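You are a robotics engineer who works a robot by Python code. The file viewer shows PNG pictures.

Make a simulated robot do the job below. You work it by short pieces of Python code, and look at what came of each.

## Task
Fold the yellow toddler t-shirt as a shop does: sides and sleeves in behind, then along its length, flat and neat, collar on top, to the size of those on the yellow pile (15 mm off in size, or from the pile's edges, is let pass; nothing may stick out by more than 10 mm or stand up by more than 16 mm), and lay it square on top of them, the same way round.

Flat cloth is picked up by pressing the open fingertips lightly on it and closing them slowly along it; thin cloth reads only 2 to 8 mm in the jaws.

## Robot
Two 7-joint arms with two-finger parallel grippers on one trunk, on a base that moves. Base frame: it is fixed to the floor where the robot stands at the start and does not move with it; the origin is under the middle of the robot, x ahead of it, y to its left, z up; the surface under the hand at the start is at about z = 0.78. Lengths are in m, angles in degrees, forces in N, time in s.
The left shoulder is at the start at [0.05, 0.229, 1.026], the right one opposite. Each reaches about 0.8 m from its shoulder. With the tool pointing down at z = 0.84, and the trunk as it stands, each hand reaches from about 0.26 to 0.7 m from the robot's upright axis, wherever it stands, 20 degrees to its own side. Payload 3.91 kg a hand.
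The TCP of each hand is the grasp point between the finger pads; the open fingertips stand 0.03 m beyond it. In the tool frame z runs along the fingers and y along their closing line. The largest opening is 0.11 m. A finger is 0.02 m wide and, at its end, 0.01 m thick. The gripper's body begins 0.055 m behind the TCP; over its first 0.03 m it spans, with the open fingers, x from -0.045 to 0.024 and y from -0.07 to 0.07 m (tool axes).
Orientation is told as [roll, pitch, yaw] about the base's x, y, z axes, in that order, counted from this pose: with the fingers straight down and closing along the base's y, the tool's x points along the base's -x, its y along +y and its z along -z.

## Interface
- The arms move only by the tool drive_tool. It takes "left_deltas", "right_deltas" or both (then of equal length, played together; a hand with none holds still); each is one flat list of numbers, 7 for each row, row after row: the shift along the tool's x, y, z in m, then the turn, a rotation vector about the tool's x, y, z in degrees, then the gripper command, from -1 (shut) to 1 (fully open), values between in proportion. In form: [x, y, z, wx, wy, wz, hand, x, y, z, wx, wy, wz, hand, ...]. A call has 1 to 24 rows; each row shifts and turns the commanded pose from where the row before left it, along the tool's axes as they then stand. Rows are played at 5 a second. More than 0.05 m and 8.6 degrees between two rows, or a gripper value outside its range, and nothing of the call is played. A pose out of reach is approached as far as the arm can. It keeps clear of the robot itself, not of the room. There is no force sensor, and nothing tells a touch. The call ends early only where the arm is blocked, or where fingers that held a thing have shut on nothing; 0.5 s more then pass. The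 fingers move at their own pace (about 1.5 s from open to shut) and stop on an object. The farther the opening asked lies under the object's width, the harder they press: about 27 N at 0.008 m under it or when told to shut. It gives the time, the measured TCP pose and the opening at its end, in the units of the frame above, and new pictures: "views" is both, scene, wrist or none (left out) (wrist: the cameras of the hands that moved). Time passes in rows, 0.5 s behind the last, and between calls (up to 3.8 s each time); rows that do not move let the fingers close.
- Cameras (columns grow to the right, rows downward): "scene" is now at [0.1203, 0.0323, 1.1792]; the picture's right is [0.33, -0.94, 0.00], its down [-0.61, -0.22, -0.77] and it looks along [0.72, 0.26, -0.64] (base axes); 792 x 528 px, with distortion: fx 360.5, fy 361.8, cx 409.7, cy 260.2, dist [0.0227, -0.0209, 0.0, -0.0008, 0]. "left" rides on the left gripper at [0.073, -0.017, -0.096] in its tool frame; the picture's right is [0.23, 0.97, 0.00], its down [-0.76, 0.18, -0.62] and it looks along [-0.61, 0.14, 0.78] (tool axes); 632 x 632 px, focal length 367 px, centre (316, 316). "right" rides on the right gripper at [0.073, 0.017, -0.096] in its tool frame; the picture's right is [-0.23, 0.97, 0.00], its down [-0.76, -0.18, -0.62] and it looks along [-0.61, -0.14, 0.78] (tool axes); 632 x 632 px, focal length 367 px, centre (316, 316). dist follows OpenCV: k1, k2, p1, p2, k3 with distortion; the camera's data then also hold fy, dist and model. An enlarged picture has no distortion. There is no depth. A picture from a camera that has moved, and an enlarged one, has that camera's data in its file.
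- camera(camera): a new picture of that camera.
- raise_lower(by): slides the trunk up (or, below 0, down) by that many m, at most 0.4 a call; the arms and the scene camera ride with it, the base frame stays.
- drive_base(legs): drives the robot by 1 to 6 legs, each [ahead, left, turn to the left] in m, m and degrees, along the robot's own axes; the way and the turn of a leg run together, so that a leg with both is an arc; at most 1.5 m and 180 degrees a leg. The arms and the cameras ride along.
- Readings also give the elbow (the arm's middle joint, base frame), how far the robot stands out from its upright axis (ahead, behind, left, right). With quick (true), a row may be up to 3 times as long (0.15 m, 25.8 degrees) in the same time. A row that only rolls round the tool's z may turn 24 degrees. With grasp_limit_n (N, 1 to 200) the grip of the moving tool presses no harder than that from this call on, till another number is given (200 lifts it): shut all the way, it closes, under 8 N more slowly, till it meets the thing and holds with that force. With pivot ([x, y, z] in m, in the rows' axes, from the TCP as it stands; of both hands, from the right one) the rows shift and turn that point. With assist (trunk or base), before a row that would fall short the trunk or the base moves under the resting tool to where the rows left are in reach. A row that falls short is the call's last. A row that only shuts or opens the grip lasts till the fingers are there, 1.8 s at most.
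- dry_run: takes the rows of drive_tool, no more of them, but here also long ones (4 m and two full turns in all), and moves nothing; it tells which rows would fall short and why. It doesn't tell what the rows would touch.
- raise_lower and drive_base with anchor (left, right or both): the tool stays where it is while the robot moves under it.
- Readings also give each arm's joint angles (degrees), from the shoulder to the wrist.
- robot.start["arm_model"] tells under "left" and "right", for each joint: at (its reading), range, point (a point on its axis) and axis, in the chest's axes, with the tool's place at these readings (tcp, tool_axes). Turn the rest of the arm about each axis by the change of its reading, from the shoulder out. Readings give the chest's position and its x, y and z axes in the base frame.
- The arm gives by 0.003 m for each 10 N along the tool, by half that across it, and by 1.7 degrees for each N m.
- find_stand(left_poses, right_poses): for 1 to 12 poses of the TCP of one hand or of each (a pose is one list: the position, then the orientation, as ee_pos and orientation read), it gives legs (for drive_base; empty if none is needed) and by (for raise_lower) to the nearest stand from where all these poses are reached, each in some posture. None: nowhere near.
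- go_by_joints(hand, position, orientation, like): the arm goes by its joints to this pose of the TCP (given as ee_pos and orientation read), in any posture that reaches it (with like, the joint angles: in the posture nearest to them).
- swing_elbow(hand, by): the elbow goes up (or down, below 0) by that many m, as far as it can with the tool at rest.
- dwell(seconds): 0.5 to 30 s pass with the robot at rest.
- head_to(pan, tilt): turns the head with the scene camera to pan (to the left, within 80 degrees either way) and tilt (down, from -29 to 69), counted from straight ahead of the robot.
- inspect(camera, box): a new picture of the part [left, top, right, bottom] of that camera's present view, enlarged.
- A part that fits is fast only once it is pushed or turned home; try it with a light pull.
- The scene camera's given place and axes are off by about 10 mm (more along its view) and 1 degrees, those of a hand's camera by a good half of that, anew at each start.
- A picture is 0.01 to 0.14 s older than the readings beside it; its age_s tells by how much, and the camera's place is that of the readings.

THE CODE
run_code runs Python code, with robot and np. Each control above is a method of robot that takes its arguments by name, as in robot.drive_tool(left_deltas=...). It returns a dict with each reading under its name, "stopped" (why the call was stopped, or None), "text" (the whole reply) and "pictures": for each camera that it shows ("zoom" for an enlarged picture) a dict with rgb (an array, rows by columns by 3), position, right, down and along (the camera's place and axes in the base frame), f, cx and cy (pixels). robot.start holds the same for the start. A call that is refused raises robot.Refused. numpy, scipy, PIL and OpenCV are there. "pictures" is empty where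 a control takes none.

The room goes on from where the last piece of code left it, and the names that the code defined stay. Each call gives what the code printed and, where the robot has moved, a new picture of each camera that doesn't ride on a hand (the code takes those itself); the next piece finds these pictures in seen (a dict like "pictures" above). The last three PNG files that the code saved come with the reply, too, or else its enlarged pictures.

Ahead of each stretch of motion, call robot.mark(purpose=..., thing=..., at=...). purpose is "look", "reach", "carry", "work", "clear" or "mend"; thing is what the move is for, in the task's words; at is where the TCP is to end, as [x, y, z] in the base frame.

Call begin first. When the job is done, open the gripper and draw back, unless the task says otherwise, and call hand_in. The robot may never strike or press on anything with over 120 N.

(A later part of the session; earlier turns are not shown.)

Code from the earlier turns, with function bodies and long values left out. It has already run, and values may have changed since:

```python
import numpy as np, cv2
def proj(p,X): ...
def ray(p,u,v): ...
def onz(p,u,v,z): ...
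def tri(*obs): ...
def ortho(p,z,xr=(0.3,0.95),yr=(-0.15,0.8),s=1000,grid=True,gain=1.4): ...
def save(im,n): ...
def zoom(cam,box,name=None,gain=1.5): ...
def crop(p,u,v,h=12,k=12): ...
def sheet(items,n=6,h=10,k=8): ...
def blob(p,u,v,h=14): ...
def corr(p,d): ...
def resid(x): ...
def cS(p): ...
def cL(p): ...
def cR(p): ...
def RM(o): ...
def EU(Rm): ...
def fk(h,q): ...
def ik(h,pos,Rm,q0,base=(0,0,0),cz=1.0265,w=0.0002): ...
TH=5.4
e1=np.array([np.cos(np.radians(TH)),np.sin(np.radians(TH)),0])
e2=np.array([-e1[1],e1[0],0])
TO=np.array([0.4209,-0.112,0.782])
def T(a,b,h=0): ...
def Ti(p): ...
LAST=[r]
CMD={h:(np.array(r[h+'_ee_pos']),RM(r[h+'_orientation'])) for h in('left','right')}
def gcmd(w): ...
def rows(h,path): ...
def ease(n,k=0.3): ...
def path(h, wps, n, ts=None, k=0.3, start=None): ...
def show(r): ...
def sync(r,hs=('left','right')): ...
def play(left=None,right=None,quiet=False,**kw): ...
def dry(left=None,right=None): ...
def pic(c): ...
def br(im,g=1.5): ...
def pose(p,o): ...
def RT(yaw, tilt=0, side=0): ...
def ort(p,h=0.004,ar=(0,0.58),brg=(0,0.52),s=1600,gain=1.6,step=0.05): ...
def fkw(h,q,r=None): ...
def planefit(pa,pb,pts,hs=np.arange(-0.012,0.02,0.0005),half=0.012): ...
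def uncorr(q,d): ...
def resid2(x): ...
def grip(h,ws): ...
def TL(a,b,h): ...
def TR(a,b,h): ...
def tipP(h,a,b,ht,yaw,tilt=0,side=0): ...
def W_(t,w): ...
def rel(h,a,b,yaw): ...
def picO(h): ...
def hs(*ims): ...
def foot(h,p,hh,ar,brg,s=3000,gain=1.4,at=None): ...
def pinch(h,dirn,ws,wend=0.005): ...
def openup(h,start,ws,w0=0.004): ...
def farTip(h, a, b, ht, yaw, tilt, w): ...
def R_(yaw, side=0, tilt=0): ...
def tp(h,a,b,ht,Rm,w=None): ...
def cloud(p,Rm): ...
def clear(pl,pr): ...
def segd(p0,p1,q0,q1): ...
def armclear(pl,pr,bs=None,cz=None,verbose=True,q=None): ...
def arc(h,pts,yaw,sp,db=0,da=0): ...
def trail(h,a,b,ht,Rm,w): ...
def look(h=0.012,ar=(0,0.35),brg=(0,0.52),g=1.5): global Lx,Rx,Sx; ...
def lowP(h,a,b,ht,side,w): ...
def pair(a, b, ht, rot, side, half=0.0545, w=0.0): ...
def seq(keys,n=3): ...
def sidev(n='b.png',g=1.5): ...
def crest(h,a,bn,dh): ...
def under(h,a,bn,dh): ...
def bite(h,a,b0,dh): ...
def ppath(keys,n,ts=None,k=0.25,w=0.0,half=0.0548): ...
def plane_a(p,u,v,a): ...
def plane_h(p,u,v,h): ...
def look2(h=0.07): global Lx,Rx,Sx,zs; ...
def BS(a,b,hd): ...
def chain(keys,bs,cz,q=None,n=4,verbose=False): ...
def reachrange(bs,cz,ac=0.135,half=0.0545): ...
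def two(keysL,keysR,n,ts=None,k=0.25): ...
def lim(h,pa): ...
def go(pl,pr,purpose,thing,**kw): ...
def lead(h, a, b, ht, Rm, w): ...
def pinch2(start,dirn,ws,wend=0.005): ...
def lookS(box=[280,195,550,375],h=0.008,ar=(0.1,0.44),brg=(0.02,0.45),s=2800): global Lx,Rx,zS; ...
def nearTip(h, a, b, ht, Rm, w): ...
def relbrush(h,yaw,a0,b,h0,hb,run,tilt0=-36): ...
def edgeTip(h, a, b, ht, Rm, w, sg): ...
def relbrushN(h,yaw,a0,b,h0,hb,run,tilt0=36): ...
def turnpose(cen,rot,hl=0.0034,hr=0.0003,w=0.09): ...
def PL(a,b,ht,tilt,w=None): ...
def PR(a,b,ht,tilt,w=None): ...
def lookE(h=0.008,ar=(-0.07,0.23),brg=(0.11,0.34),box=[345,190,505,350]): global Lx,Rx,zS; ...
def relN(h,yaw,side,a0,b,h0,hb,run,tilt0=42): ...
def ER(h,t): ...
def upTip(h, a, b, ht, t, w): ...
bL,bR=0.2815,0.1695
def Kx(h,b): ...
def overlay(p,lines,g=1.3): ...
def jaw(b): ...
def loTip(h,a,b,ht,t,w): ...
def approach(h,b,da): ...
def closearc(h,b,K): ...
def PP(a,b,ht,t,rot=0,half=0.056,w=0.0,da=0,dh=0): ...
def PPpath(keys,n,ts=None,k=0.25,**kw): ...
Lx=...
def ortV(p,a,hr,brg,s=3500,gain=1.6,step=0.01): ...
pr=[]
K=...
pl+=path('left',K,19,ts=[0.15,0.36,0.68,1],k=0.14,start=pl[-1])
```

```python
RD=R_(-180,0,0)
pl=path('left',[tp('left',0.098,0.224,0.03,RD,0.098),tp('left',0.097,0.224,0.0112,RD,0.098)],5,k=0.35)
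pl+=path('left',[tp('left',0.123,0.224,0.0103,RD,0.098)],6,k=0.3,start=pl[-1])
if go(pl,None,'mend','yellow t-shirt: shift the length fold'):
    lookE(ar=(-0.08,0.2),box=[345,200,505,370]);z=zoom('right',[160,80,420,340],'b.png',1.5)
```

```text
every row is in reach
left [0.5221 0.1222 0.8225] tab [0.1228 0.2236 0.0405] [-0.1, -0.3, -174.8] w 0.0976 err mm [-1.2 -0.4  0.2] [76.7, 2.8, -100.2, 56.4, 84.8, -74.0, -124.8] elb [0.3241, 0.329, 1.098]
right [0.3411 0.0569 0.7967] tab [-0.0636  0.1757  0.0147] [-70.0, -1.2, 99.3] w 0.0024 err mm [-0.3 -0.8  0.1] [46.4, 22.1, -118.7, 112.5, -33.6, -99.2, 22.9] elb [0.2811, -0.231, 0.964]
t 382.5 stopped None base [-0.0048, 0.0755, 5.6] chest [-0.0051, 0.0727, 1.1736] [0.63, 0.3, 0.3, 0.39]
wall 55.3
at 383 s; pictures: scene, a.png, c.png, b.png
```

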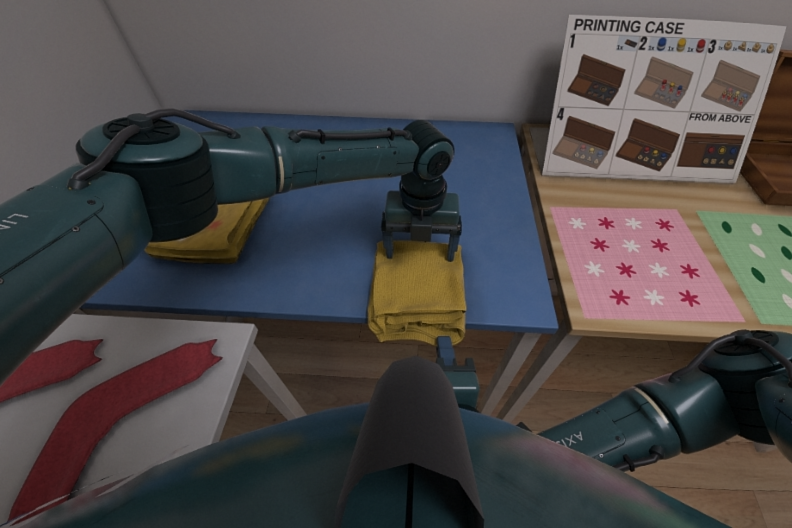

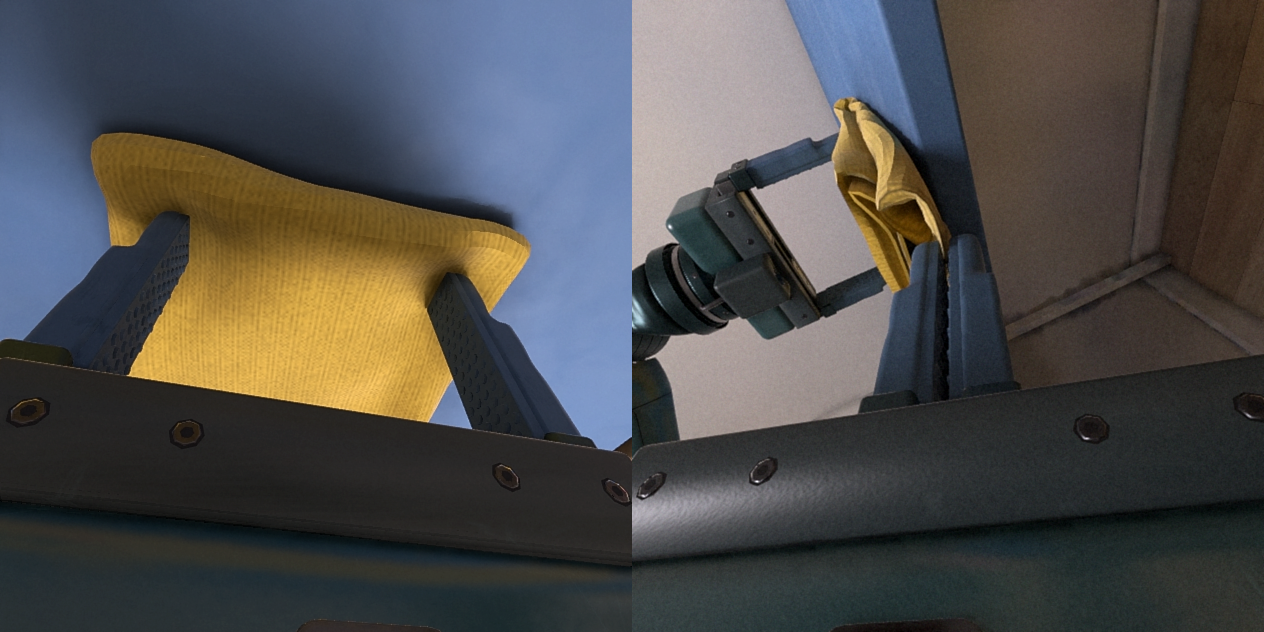

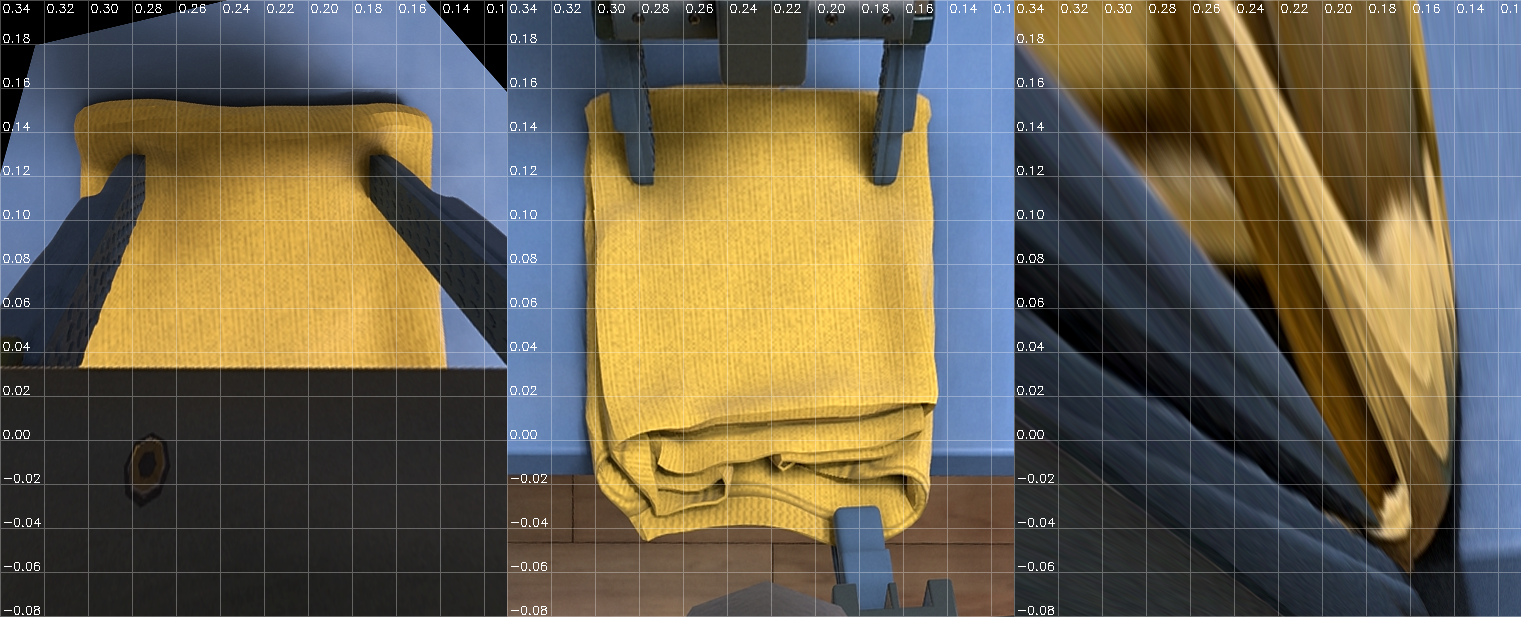

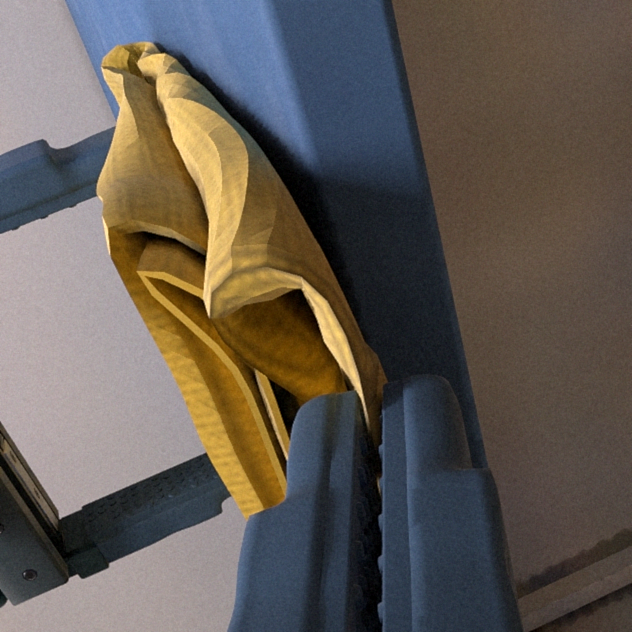

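```python
pl=path('left',[tp('left',0.124,0.224,0.026,RD,0.10),tp('left',0.136,0.2245,0.032,RD,0.104),tp('left',0.143,0.225,0.022,RD,0.106),tp('left',0.143,0.225,0.008,RD,0.106)],7,k=0.25)
pl+=[pl[-1]]
pr=[(CMD['right'][0],CMD['right'][1],0.0)]*len(pl)
pl+=path('left',[tp('left',0.121,0.225,0.008,RD,0.106)],5,k=0.35,start=pl[-1])
pr+=path('right',[(CMD['right'][0]-0.020*e1,CMD['right'][1],0.0)],5,k=0.35,start=pr[-1])
if go(pl,pr,'mend','yellow t-shirt: press the new fold, slide the open end further out'):
    lookE(ar=(-0.1,0.18),box=[345,200,505,370]);z=zoom('right',[160,80,420,340],'b.png',1.5)
```

```text
every row is in reach
left [0.5215 0.1225 0.8209] tab [0.1222 0.224  0.0389] [-0.1, -0.2, -174.9] w 0.1046 err mm [ 0.3 -0.9  0.9] [77.2, 2.9, -101.6, 56.7, 85.8, -73.1, -124.6] elb [0.3243, 0.33, 1.1009]
right [0.3214 0.0551 0.7963] tab [-0.0833  0.1757  0.0143] [-70.0, -1.2, 99.3] w 0.0024 err mm [-0.1 -0.7 -0.3] [42.0, 22.9, -117.1, 113.9, -37.7, -100.4, 20.2] elb [0.2652, -0.2369, 0.9498]
t 385.6 stopped None base [-0.0048, 0.0755, 5.6] chest [-0.0049, 0.0727, 1.1733] [0.63, 0.3, 0.3, 0.4]
wall 81.0
at 386 s; pictures: scene, a.png, c.png, b.png
```

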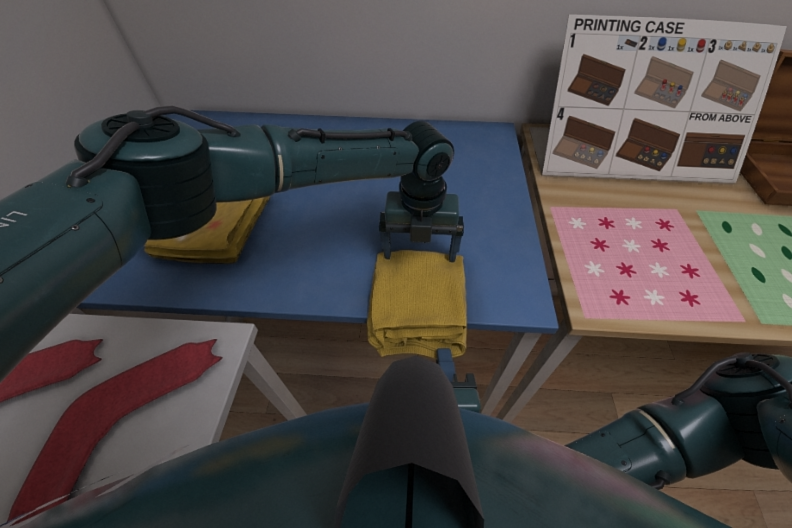

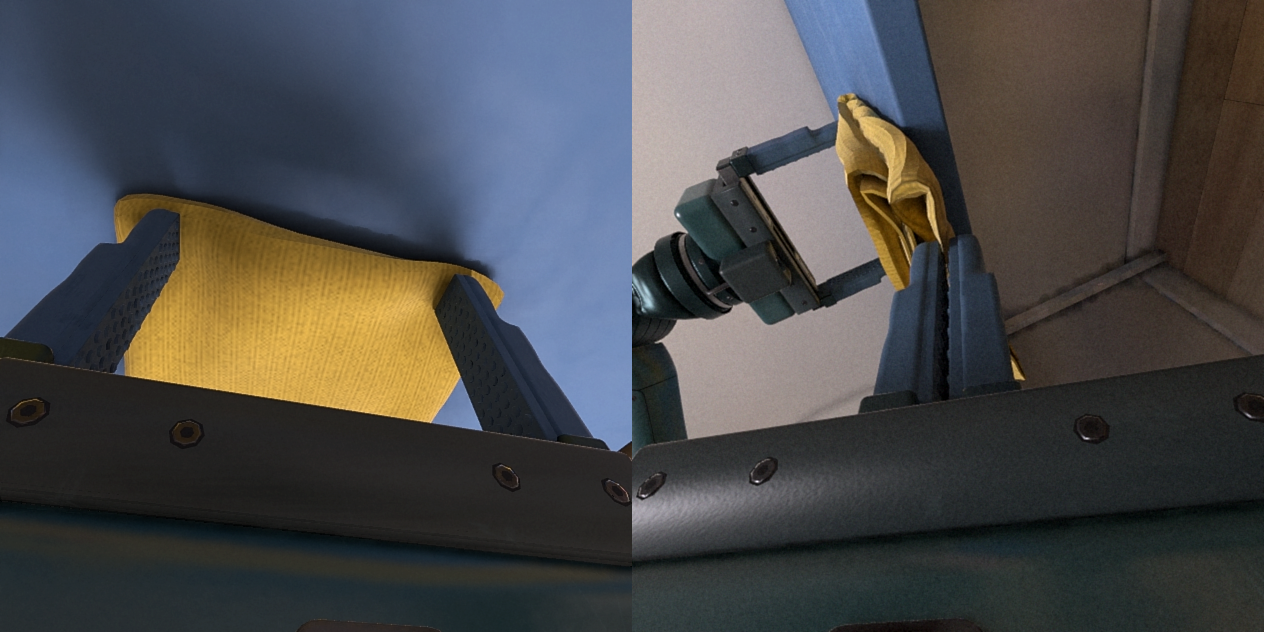

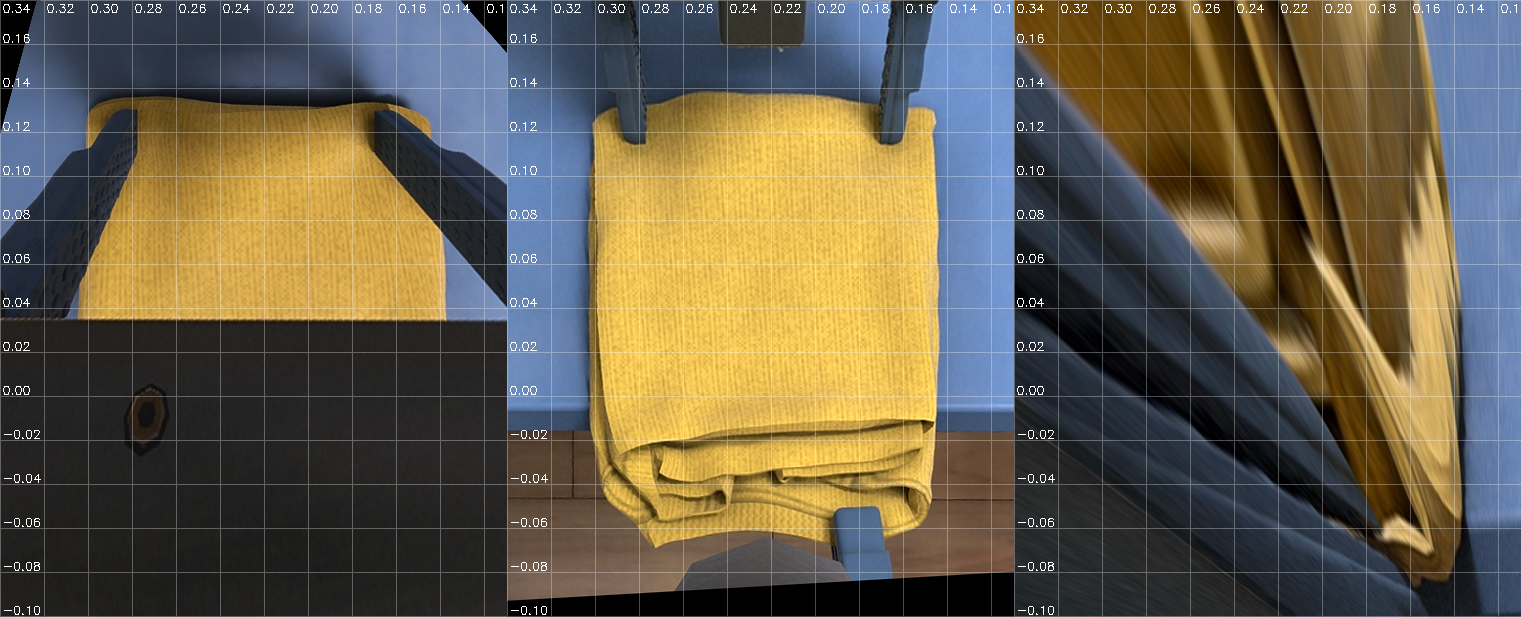

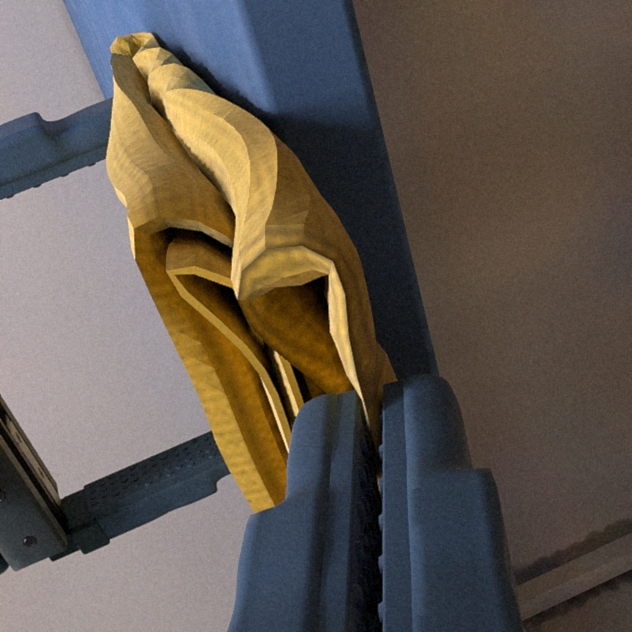

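```python
K=[tp('left',0.12,0.226,0.042,RD,0.104),tp('left',0.045,0.275,0.095,RT(-142,18,-2),0.104),tp('left',-0.05,0.305,0.085,RT(-106,40,-4),0.106),loTip('left',-0.10,0.287,-0.042,58,0.108)]
pl=path('left',K,21,ts=[0.1,0.42,0.72,1],k=0.14)
print(clear(pl,[(CMD['right'][0],CMD['right'][1],0)]*len(pl)))
if go(pl,None,'reach','yellow t-shirt: left shoulder at the table edge'):
    Lx,Rx=picO('left'),picO('right');save(br(np.hstack([Lx['rgb'],Rx['rgb']]),1.5),'a.png');zS=cS(zoom('scene',[345,230,505,370],'b.png',1.7))
```

```text
[0.187 0.187 0.188 0.188 0.177 0.161 0.144 0.128 0.112 0.097 0.083 0.073 0.067 0.061 0.055 0.049 0.044 0.038 0.029 0.029 0.027]
every row is in reach
left [0.2981 0.1666 0.801 ] tab [-0.096   0.2889  0.019 ] [58.0, -2.0, -88.0] w 0.1074 err mm [-0.3 -0.1 -0.7] [49.8, 25.2, -120.3, 123.0, -21.8, -100.4, 23.4] elb [0.224, 0.441, 0.9801]
right [0.3214 0.0552 0.796 ] tab [-0.0833  0.1758  0.014 ] [-69.9, -1.2, 99.3] w 0.0024 err mm [-0.1 -0.6 -0.6] [42.0, 22.9, -117.2, 113.8, -37.7, -100.3, 20.2] elb [0.2652, -0.2369, 0.9498]
t 390.2 stopped None base [-0.0048, 0.0755, 5.6] chest [-0.0047, 0.0727, 1.1736] [0.37, 0.3, 0.41, 0.4]
wall 110.2
at 391 s; pictures: scene, a.png, b.png
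```

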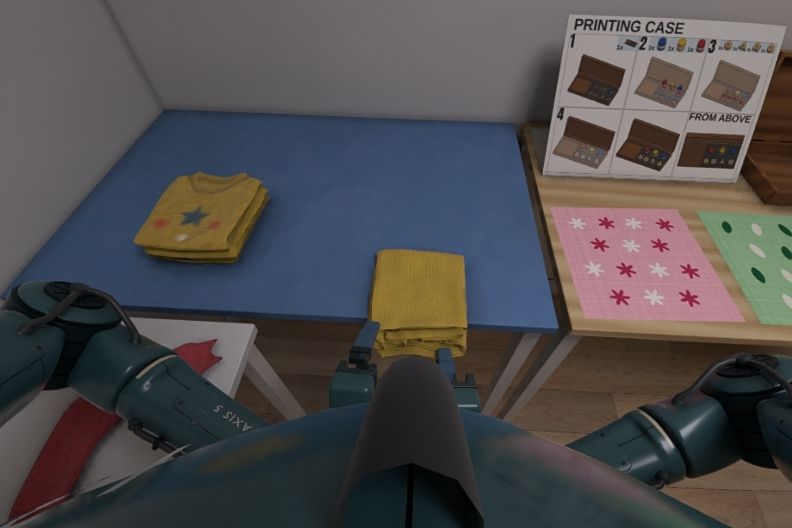

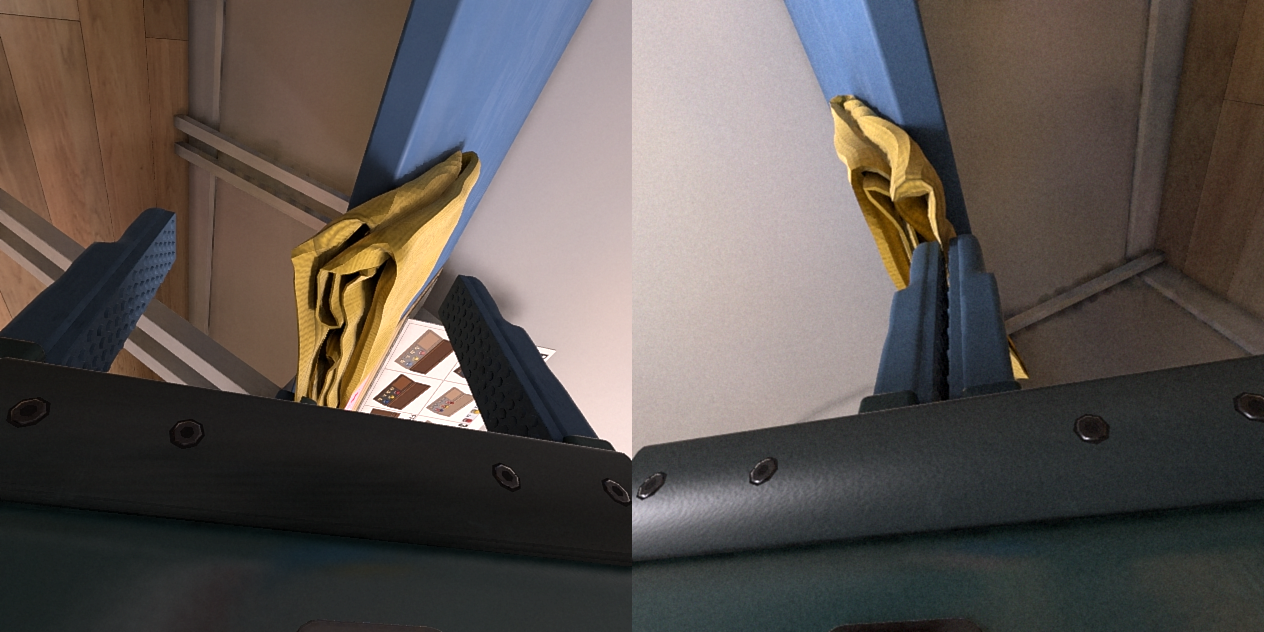

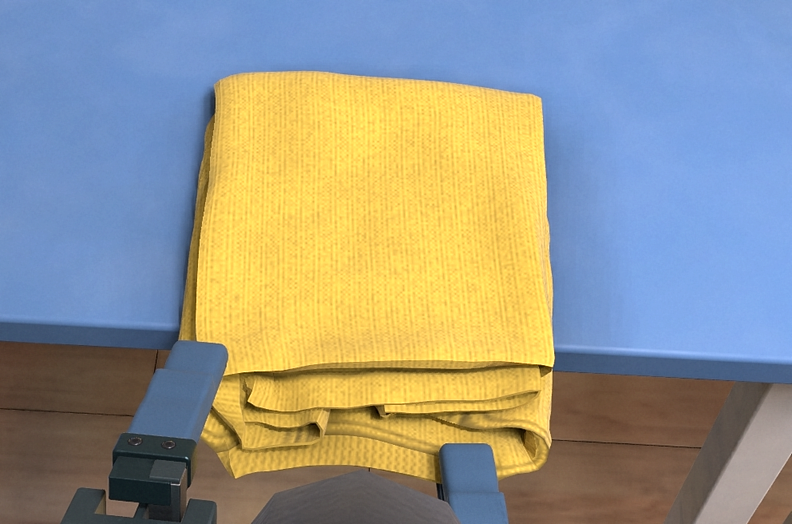

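```python
X,e=tri((Lx,293,261),(zS,236,479));tipL=Ti(X);print('left tip',tipL,e)
b=0.2825
pl=path('left',[loTip('left',-0.06,0.285,-0.052,64,0.108),loTip('left',-0.02,b,-0.056,68,0.106),loTip('left',0.002,b,-0.052,70,0.10)],8,k=0.3)
print(clear(pl,[(CMD['right'][0],CMD['right'][1],0)]*len(pl)))
```

```text
left tip [-0.0611  0.2737 -0.0144] [0.0001 0.0001]
[0.027 0.026 0.026 0.027 0.029 0.033 0.036 0.035]
at 391 s; pictures: none, as the robot has not moved
```

```python
K=[loTip('left',-0.06,0.285,-0.047,64,0.104),loTip('left',-0.022,b,-0.044,69,0.096),loTip('left',-0.009,b,-0.03,70,0.072),loTip('left',-0.008,b,-0.01,70,0.046),loTip('left',-0.001,b,0.005,70,0.022)]
pl=path('left',K,16,ts=[0.24,0.46,0.63,0.82,1],k=0.18)
for w in(0.015,0.010,0.005,0,0):
    p,Rm,_w=loTip('left',-0.001,b,0.005,70,max(w,0.009));pl.append((p,Rm,w))
print(clear(pl,[(CMD['right'][0],CMD['right'][1],0)]*len(pl)).min())
if go(pl,None,'reach','yellow t-shirt: clamp all layers at the left shoulder'):
    zS=cS(zoom('scene',[345,230,505,370],'a.png',1.7));sidev()
```

```text
0.026
every row is in reach
left [0.3678 0.1685 0.8012] tab [-0.0265  0.2843  0.0192] [70.2, -1.4, -88.3] w 0.0088 err mm [ 0.1 -0.2 -0.3] [52.6, 23.7, -119.8, 111.4, -28.9, -95.0, 26.1] elb [0.2371, 0.4349, 0.9891]
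right [0.3216 0.0551 0.7961] tab [-0.0831  0.1757  0.0141] [-70.0, -1.2, 99.3] w 0.0024 err mm [ 0.1 -0.7 -0.5] [42.0, 22.9, -117.1, 113.8, -37.7, -100.3, 20.2] elb [0.2652, -0.2369, 0.9498]
t 400.3 stopped None base [-0.0048, 0.0755, 5.6] chest [-0.0048, 0.0727, 1.1735] [0.41, 0.3, 0.4, 0.4]
wall 263.4
at 400 s; pictures: scene, a.png, b.png
```

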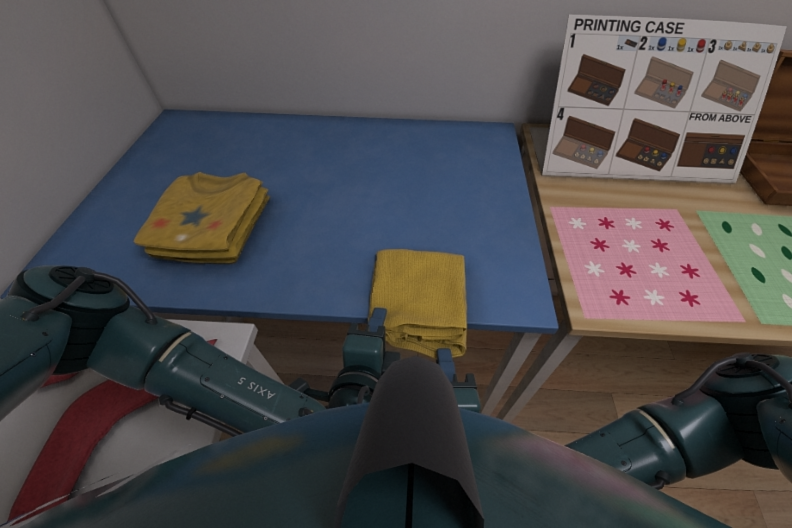

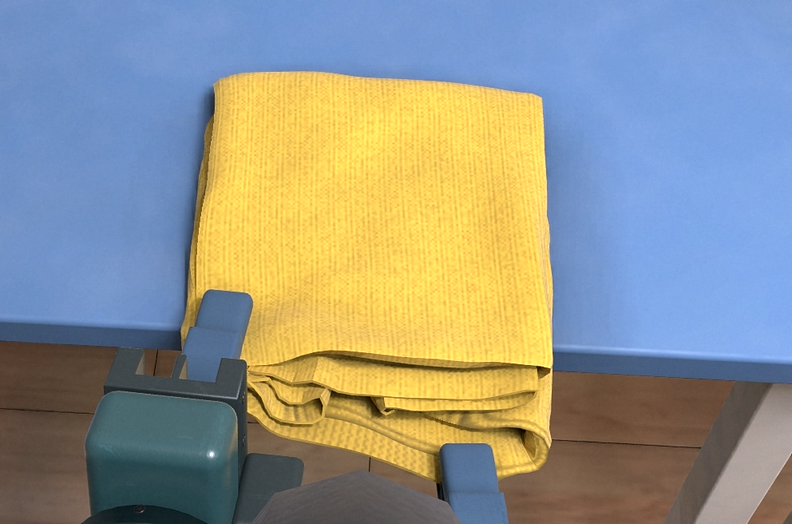

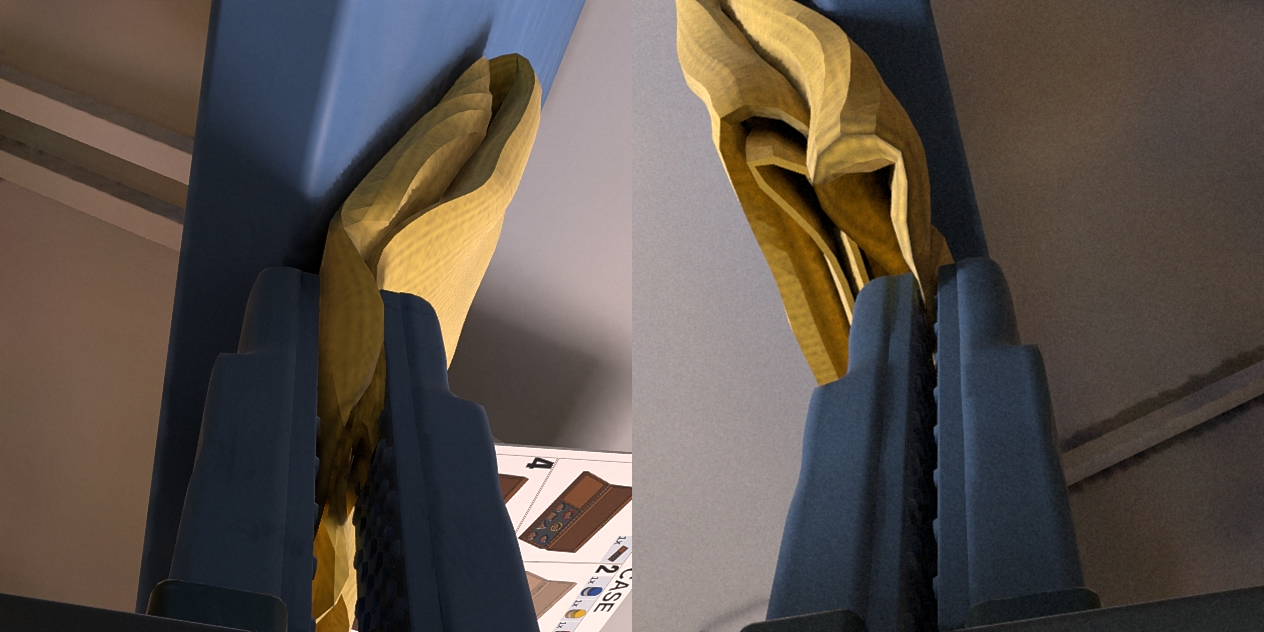

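```python
K=[loTip('right',-0.059,0.184,-0.008,70,0.022),loTip('right',-0.06,0.176,-0.036,69,0.07),loTip('right',-0.04,bR,-0.052,70,0.102)]
pr=path('right',K,9,ts=[0.2,0.6,1],k=0.25)
print(clear([(CMD['left'][0],CMD['left'][1],0)]*len(pr),pr))
if go(None,pr,'reach','yellow t-shirt: right shoulder at the table edge'):
    Lx,Rx=picO('left'),picO('right');save(br(Rx['rgb'],1.6),'a.png');zS=cS(zoom('scene',[345,230,505,370],'b.png',1.7))
```

```text
[0.031 0.031 0.03  0.031 0.032 0.033 0.036 0.039 0.04 ]
every row is in reach
left [0.3678 0.1685 0.8012] tab [-0.0265  0.2843  0.0192] [70.2, -1.4, -88.3] w 0.0088 err mm [ 0.1 -0.2 -0.3] [52.6, 23.7, -119.8, 111.4, -28.9, -95.0, 26.1] elb [0.2371, 0.4349, 0.9891]
right [0.3571 0.0436 0.7878] tab [-0.0489  0.1609  0.0058] [-69.7, -1.4, 99.3] w 0.1018 err mm [ 0.4 -0.5 -0.4] [44.3, 26.2, -115.2, 111.3, -35.8, -93.6, 22.2] elb [0.271, -0.2518, 0.963]
t 402.5 stopped None base [-0.0048, 0.0755, 5.6] chest [-0.0048, 0.0727, 1.1735] [0.42, 0.3, 0.4, 0.41]
wall 69.9
at 403 s; pictures: scene, a.png, b.png
```

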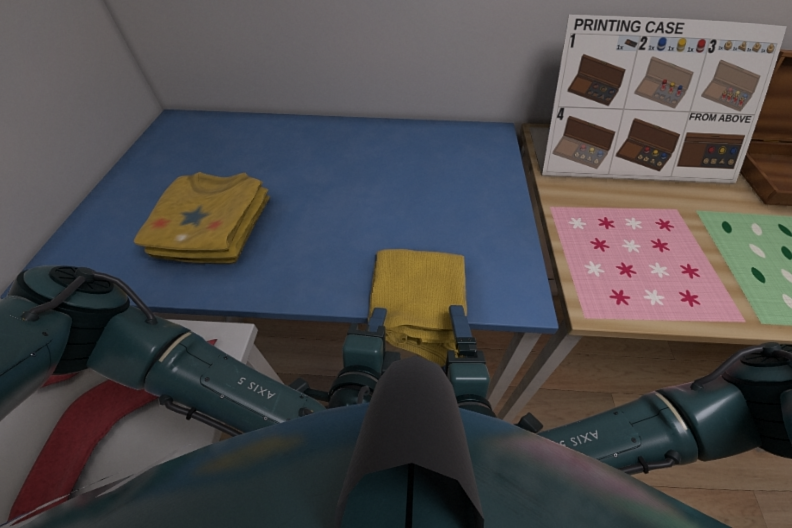

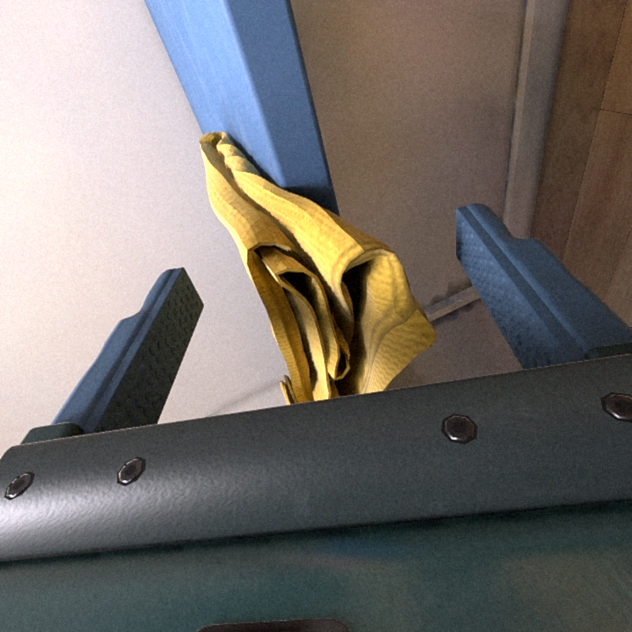

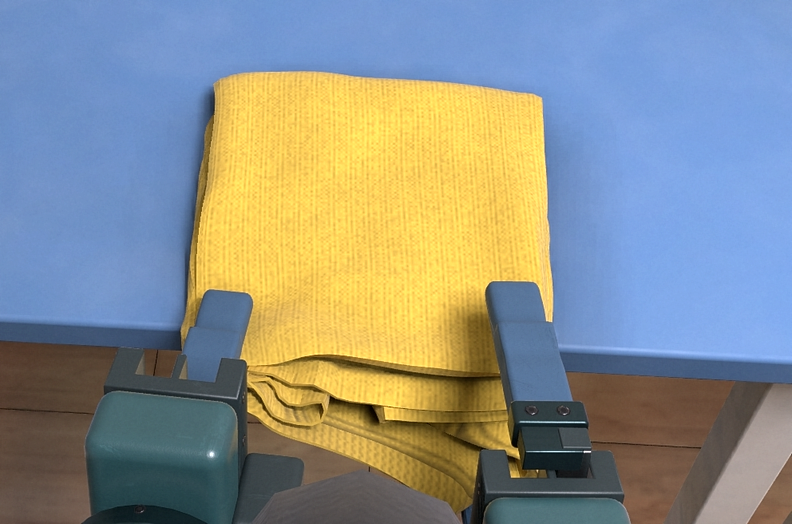

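```python
d_=ray(Rx,435,338);p_=Rx['position'];tipR=Ti(p_+d_*(0.19-Ti(p_)[1])/(d_@e2));print(tipR)
h1=min(-0.05,tipR[2]-0.006-0.364*(0.0-tipR[0]))
K=[loTip('right',0.001,bR,h1,70,0.104),loTip('right',-0.003,bR,-0.044,70,0.088),loTip('right',-0.009,bR,-0.028,70,0.068),loTip('right',-0.008,bR,-0.01,70,0.046),loTip('right',-0.001,bR,0.004,70,0.022)]
pr=path('right',K,15,ts=[0.28,0.44,0.62,0.82,1],k=0.18)
for w in(0.015,0.010,0.005,0,0):
    p,Rm,_w=loTip('right',-0.001,bR,0.004,70,max(w,0.009));pr.append((p,Rm,w))
print(h1)
if h1>-0.07 and go(None,pr,'reach','yellow t-shirt: clamp all layers at the right shoulder'):
    lookE(ar=(-0.1,0.18),box=[345,200,505,370]);sidev()
```

```text
[-0.0658  0.19   -0.0272]
-0.05712466734171685
every row is in reach
left [0.3677 0.1685 0.8012] tab [-0.0266  0.2843  0.0192] [70.2, -1.4, -88.3] w 0.0088 err mm [ 0.  -0.2 -0.3] [52.7, 23.7, -119.8, 111.5, -28.9, -95.0, 26.1] elb [0.2371, 0.4349, 0.9891]
right [0.3801 0.0454 0.8002] tab [-0.0258  0.1605  0.0182] [-70.1, -1.6, 99.3] w 0.008 err mm [ 0.4 -0.9 -0.3] [46.9, 27.1, -113.2, 111.7, -33.4, -91.3, 21.3] elb [0.2801, -0.2559, 0.973]
t 407.1 stopped None base [-0.0048, 0.0755, 5.6] chest [-0.0048, 0.0724, 1.1728] [0.41, 0.3, 0.4, 0.42]
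wall 119.9
at 407 s; pictures: scene, a.png, c.png, b.png
```

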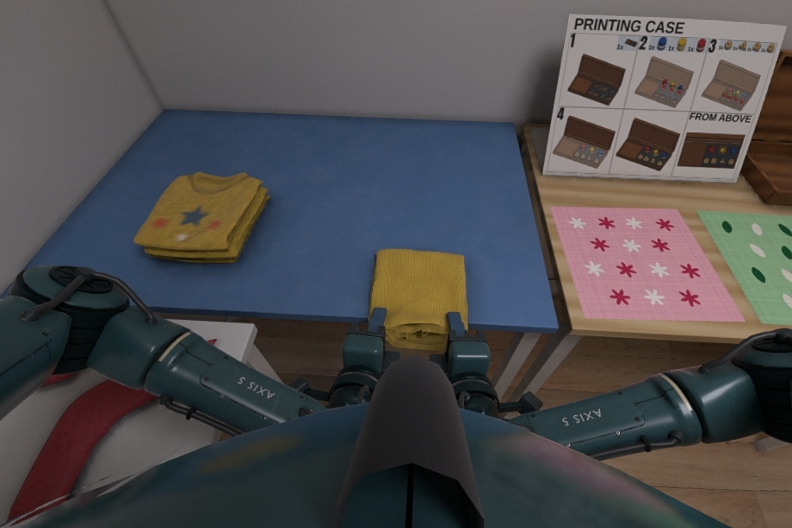

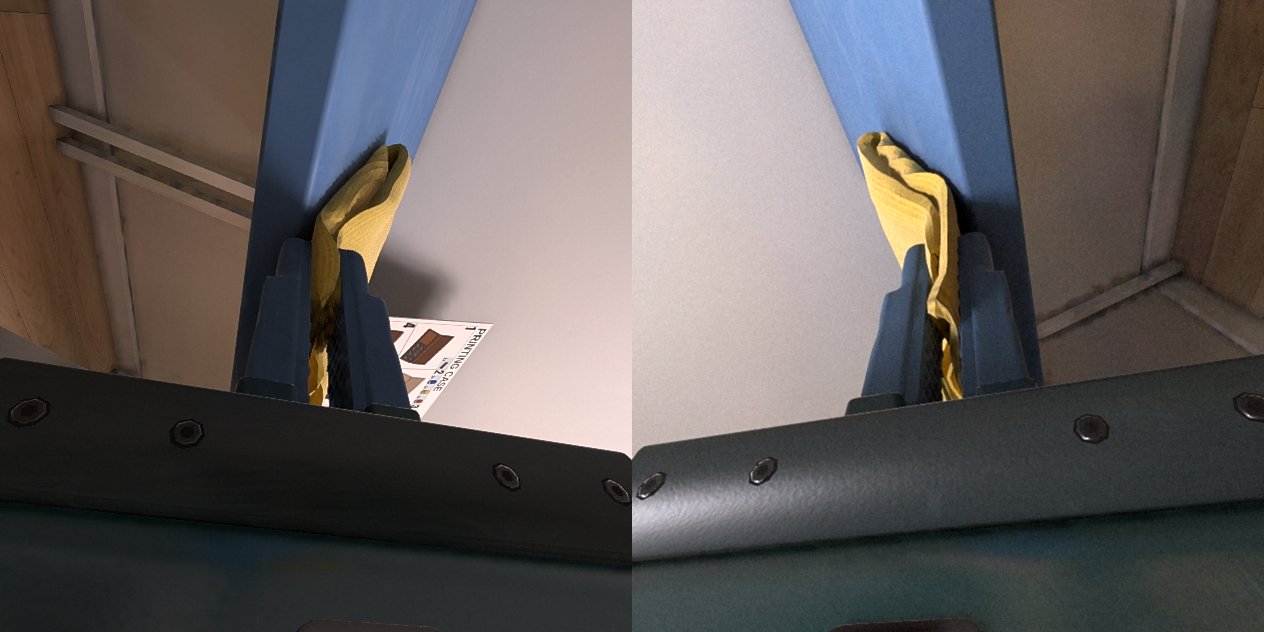

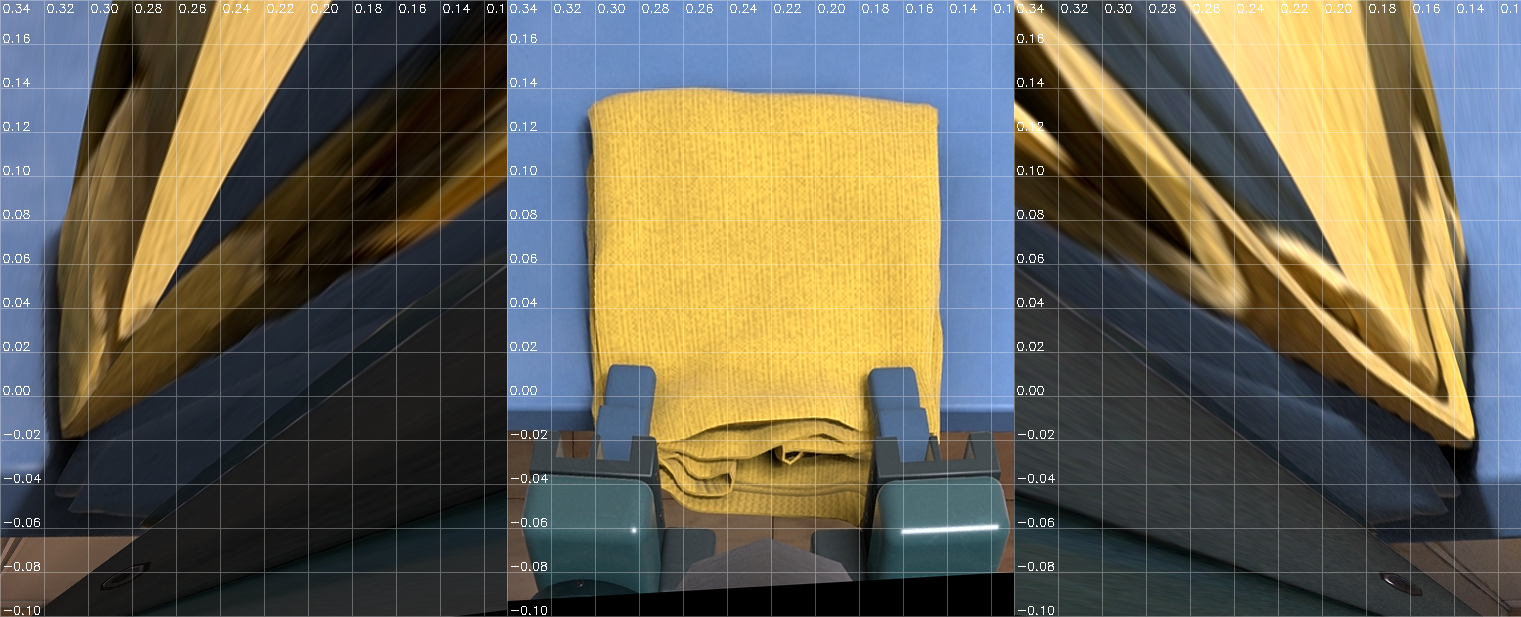

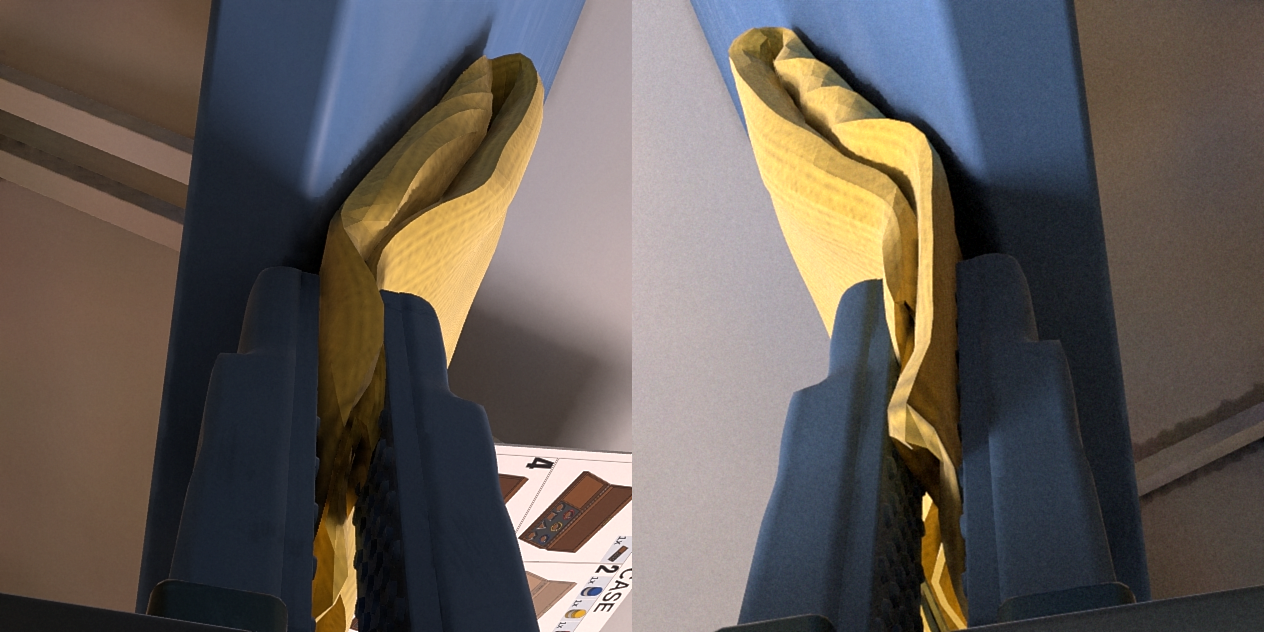

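```python
pl,pr=PPpath([(0.002,0.226,0.035,58),(0.02,0.226,0.09,33),(0.045,0.226,0.16,10),(0.06,0.226,0.22,0)],14,ts=[0.17,0.48,0.78,1],k=0.22,half=0.0565)
if go(pl,pr,'carry','yellow t-shirt to the yellow pile'):
    Lx,Rx=picO('left'),picO('right');save(br(np.hstack([Lx['rgb'],Rx['rgb']]),1.3),'a.png');zS=cS(zoom('scene',[320,130,530,340]))
    save(ortV(zS,0.056,(0.06,0.31),(0.11,0.34)),'b.png')
```

```text
every row is in reach
left [0.4539 0.1766 1.0319] tab [0.06   0.2842 0.2499] [-0.1, -4.0, -84.7] w 0.008 err mm [-1.  -0.4 -0. ] [85.6, 24.1, -75.5, 93.4, 88.2, -99.2, -21.5] elb [0.3021, 0.4409, 1.1561]
right [0.4664 0.0536 1.0316] tab [0.0609 0.1606 0.2496] [0.1, -3.8, 95.3] w 0.008 err mm [-0.5 -0.9 -0.3] [83.8, 24.1, -73.2, 93.5, 86.6, -101.0, -21.6] elb [0.365, -0.2321, 1.1479]
t 410.6 stopped None base [-0.0048, 0.0755, 5.6] chest [-0.0048, 0.0724, 1.173] [0.52, 0.3, 0.4, 0.4]
wall 125.9
at 411 s; pictures: scene, a.png, b.png
```

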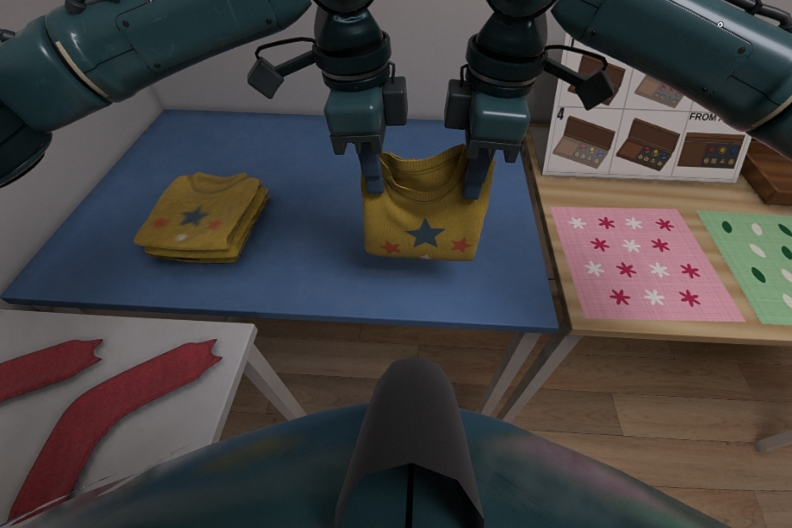

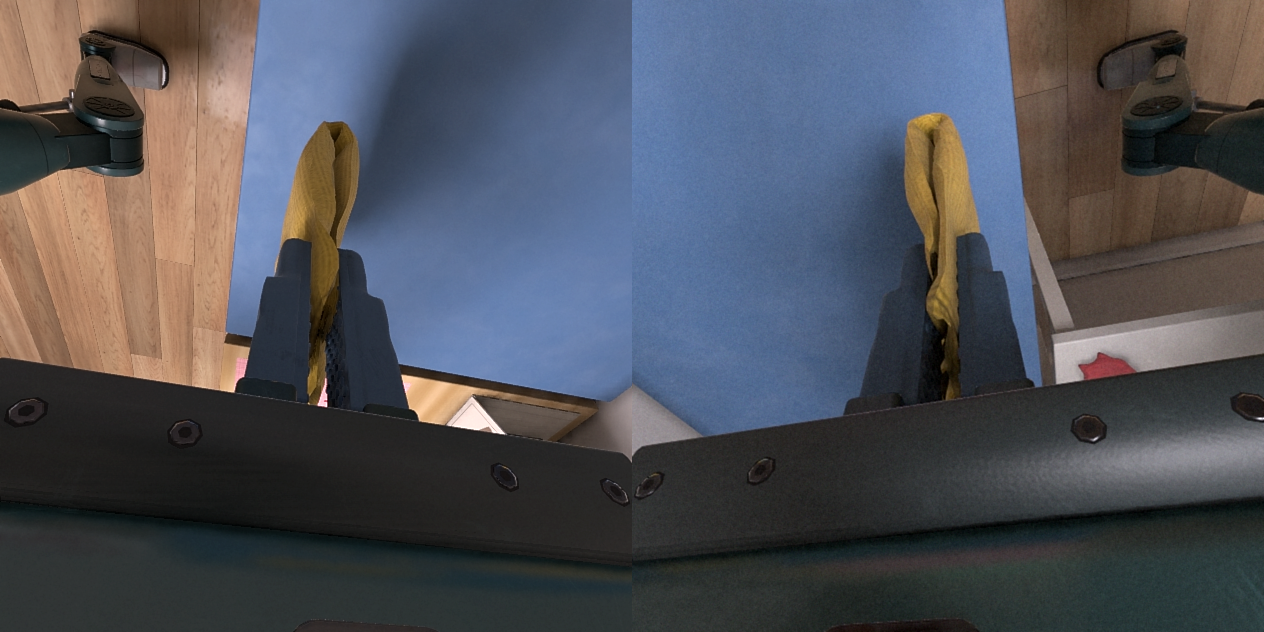

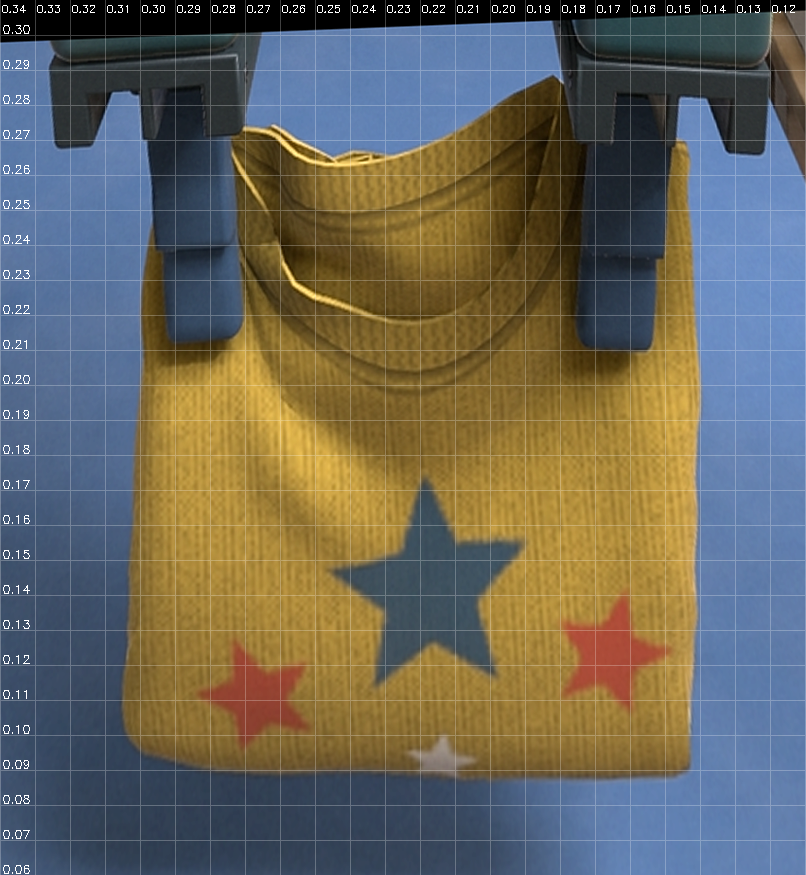

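```python
import inspect as _i
show(LAST[0])
Lx,Rx=picO('left'),picO('right');Sx=pic('scene')
save(br(np.hstack([Lx['rgb'],Rx['rgb']]),1.3),'a.png');save(br(Sx['rgb'],1.5),'b.png')
print(BS(-0.245,0.222,29),TH,TO)
```

```text
left [0.4539 0.1766 1.0319] tab [0.06   0.2842 0.2499] [-0.1, -4.0, -84.7] w 0.008 err mm [-1.  -0.4 -0. ] [85.6, 24.1, -75.5, 93.4, 88.2, -99.2, -21.5] elb [0.3021, 0.4409, 1.1561]
right [0.4664 0.0536 1.0316] tab [0.0609 0.1606 0.2496] [0.1, -3.8, 95.3] w 0.008 err mm [-0.5 -0.9 -0.3] [83.8, 24.1, -73.2, 93.5, 86.6, -101.0, -21.6] elb [0.365, -0.2321, 1.1479]
t 410.6 stopped None base [-0.0048, 0.0755, 5.6] chest [-0.0048, 0.0724, 1.173] [0.52, 0.3, 0.4, 0.4]
(np.float64(0.15609527311553523), np.float64(0.08595821937884776), 34.4) 5.4 [ 0.4209 -0.112   0.782 ]
at 412 s; pictures: a.png, b.png
```

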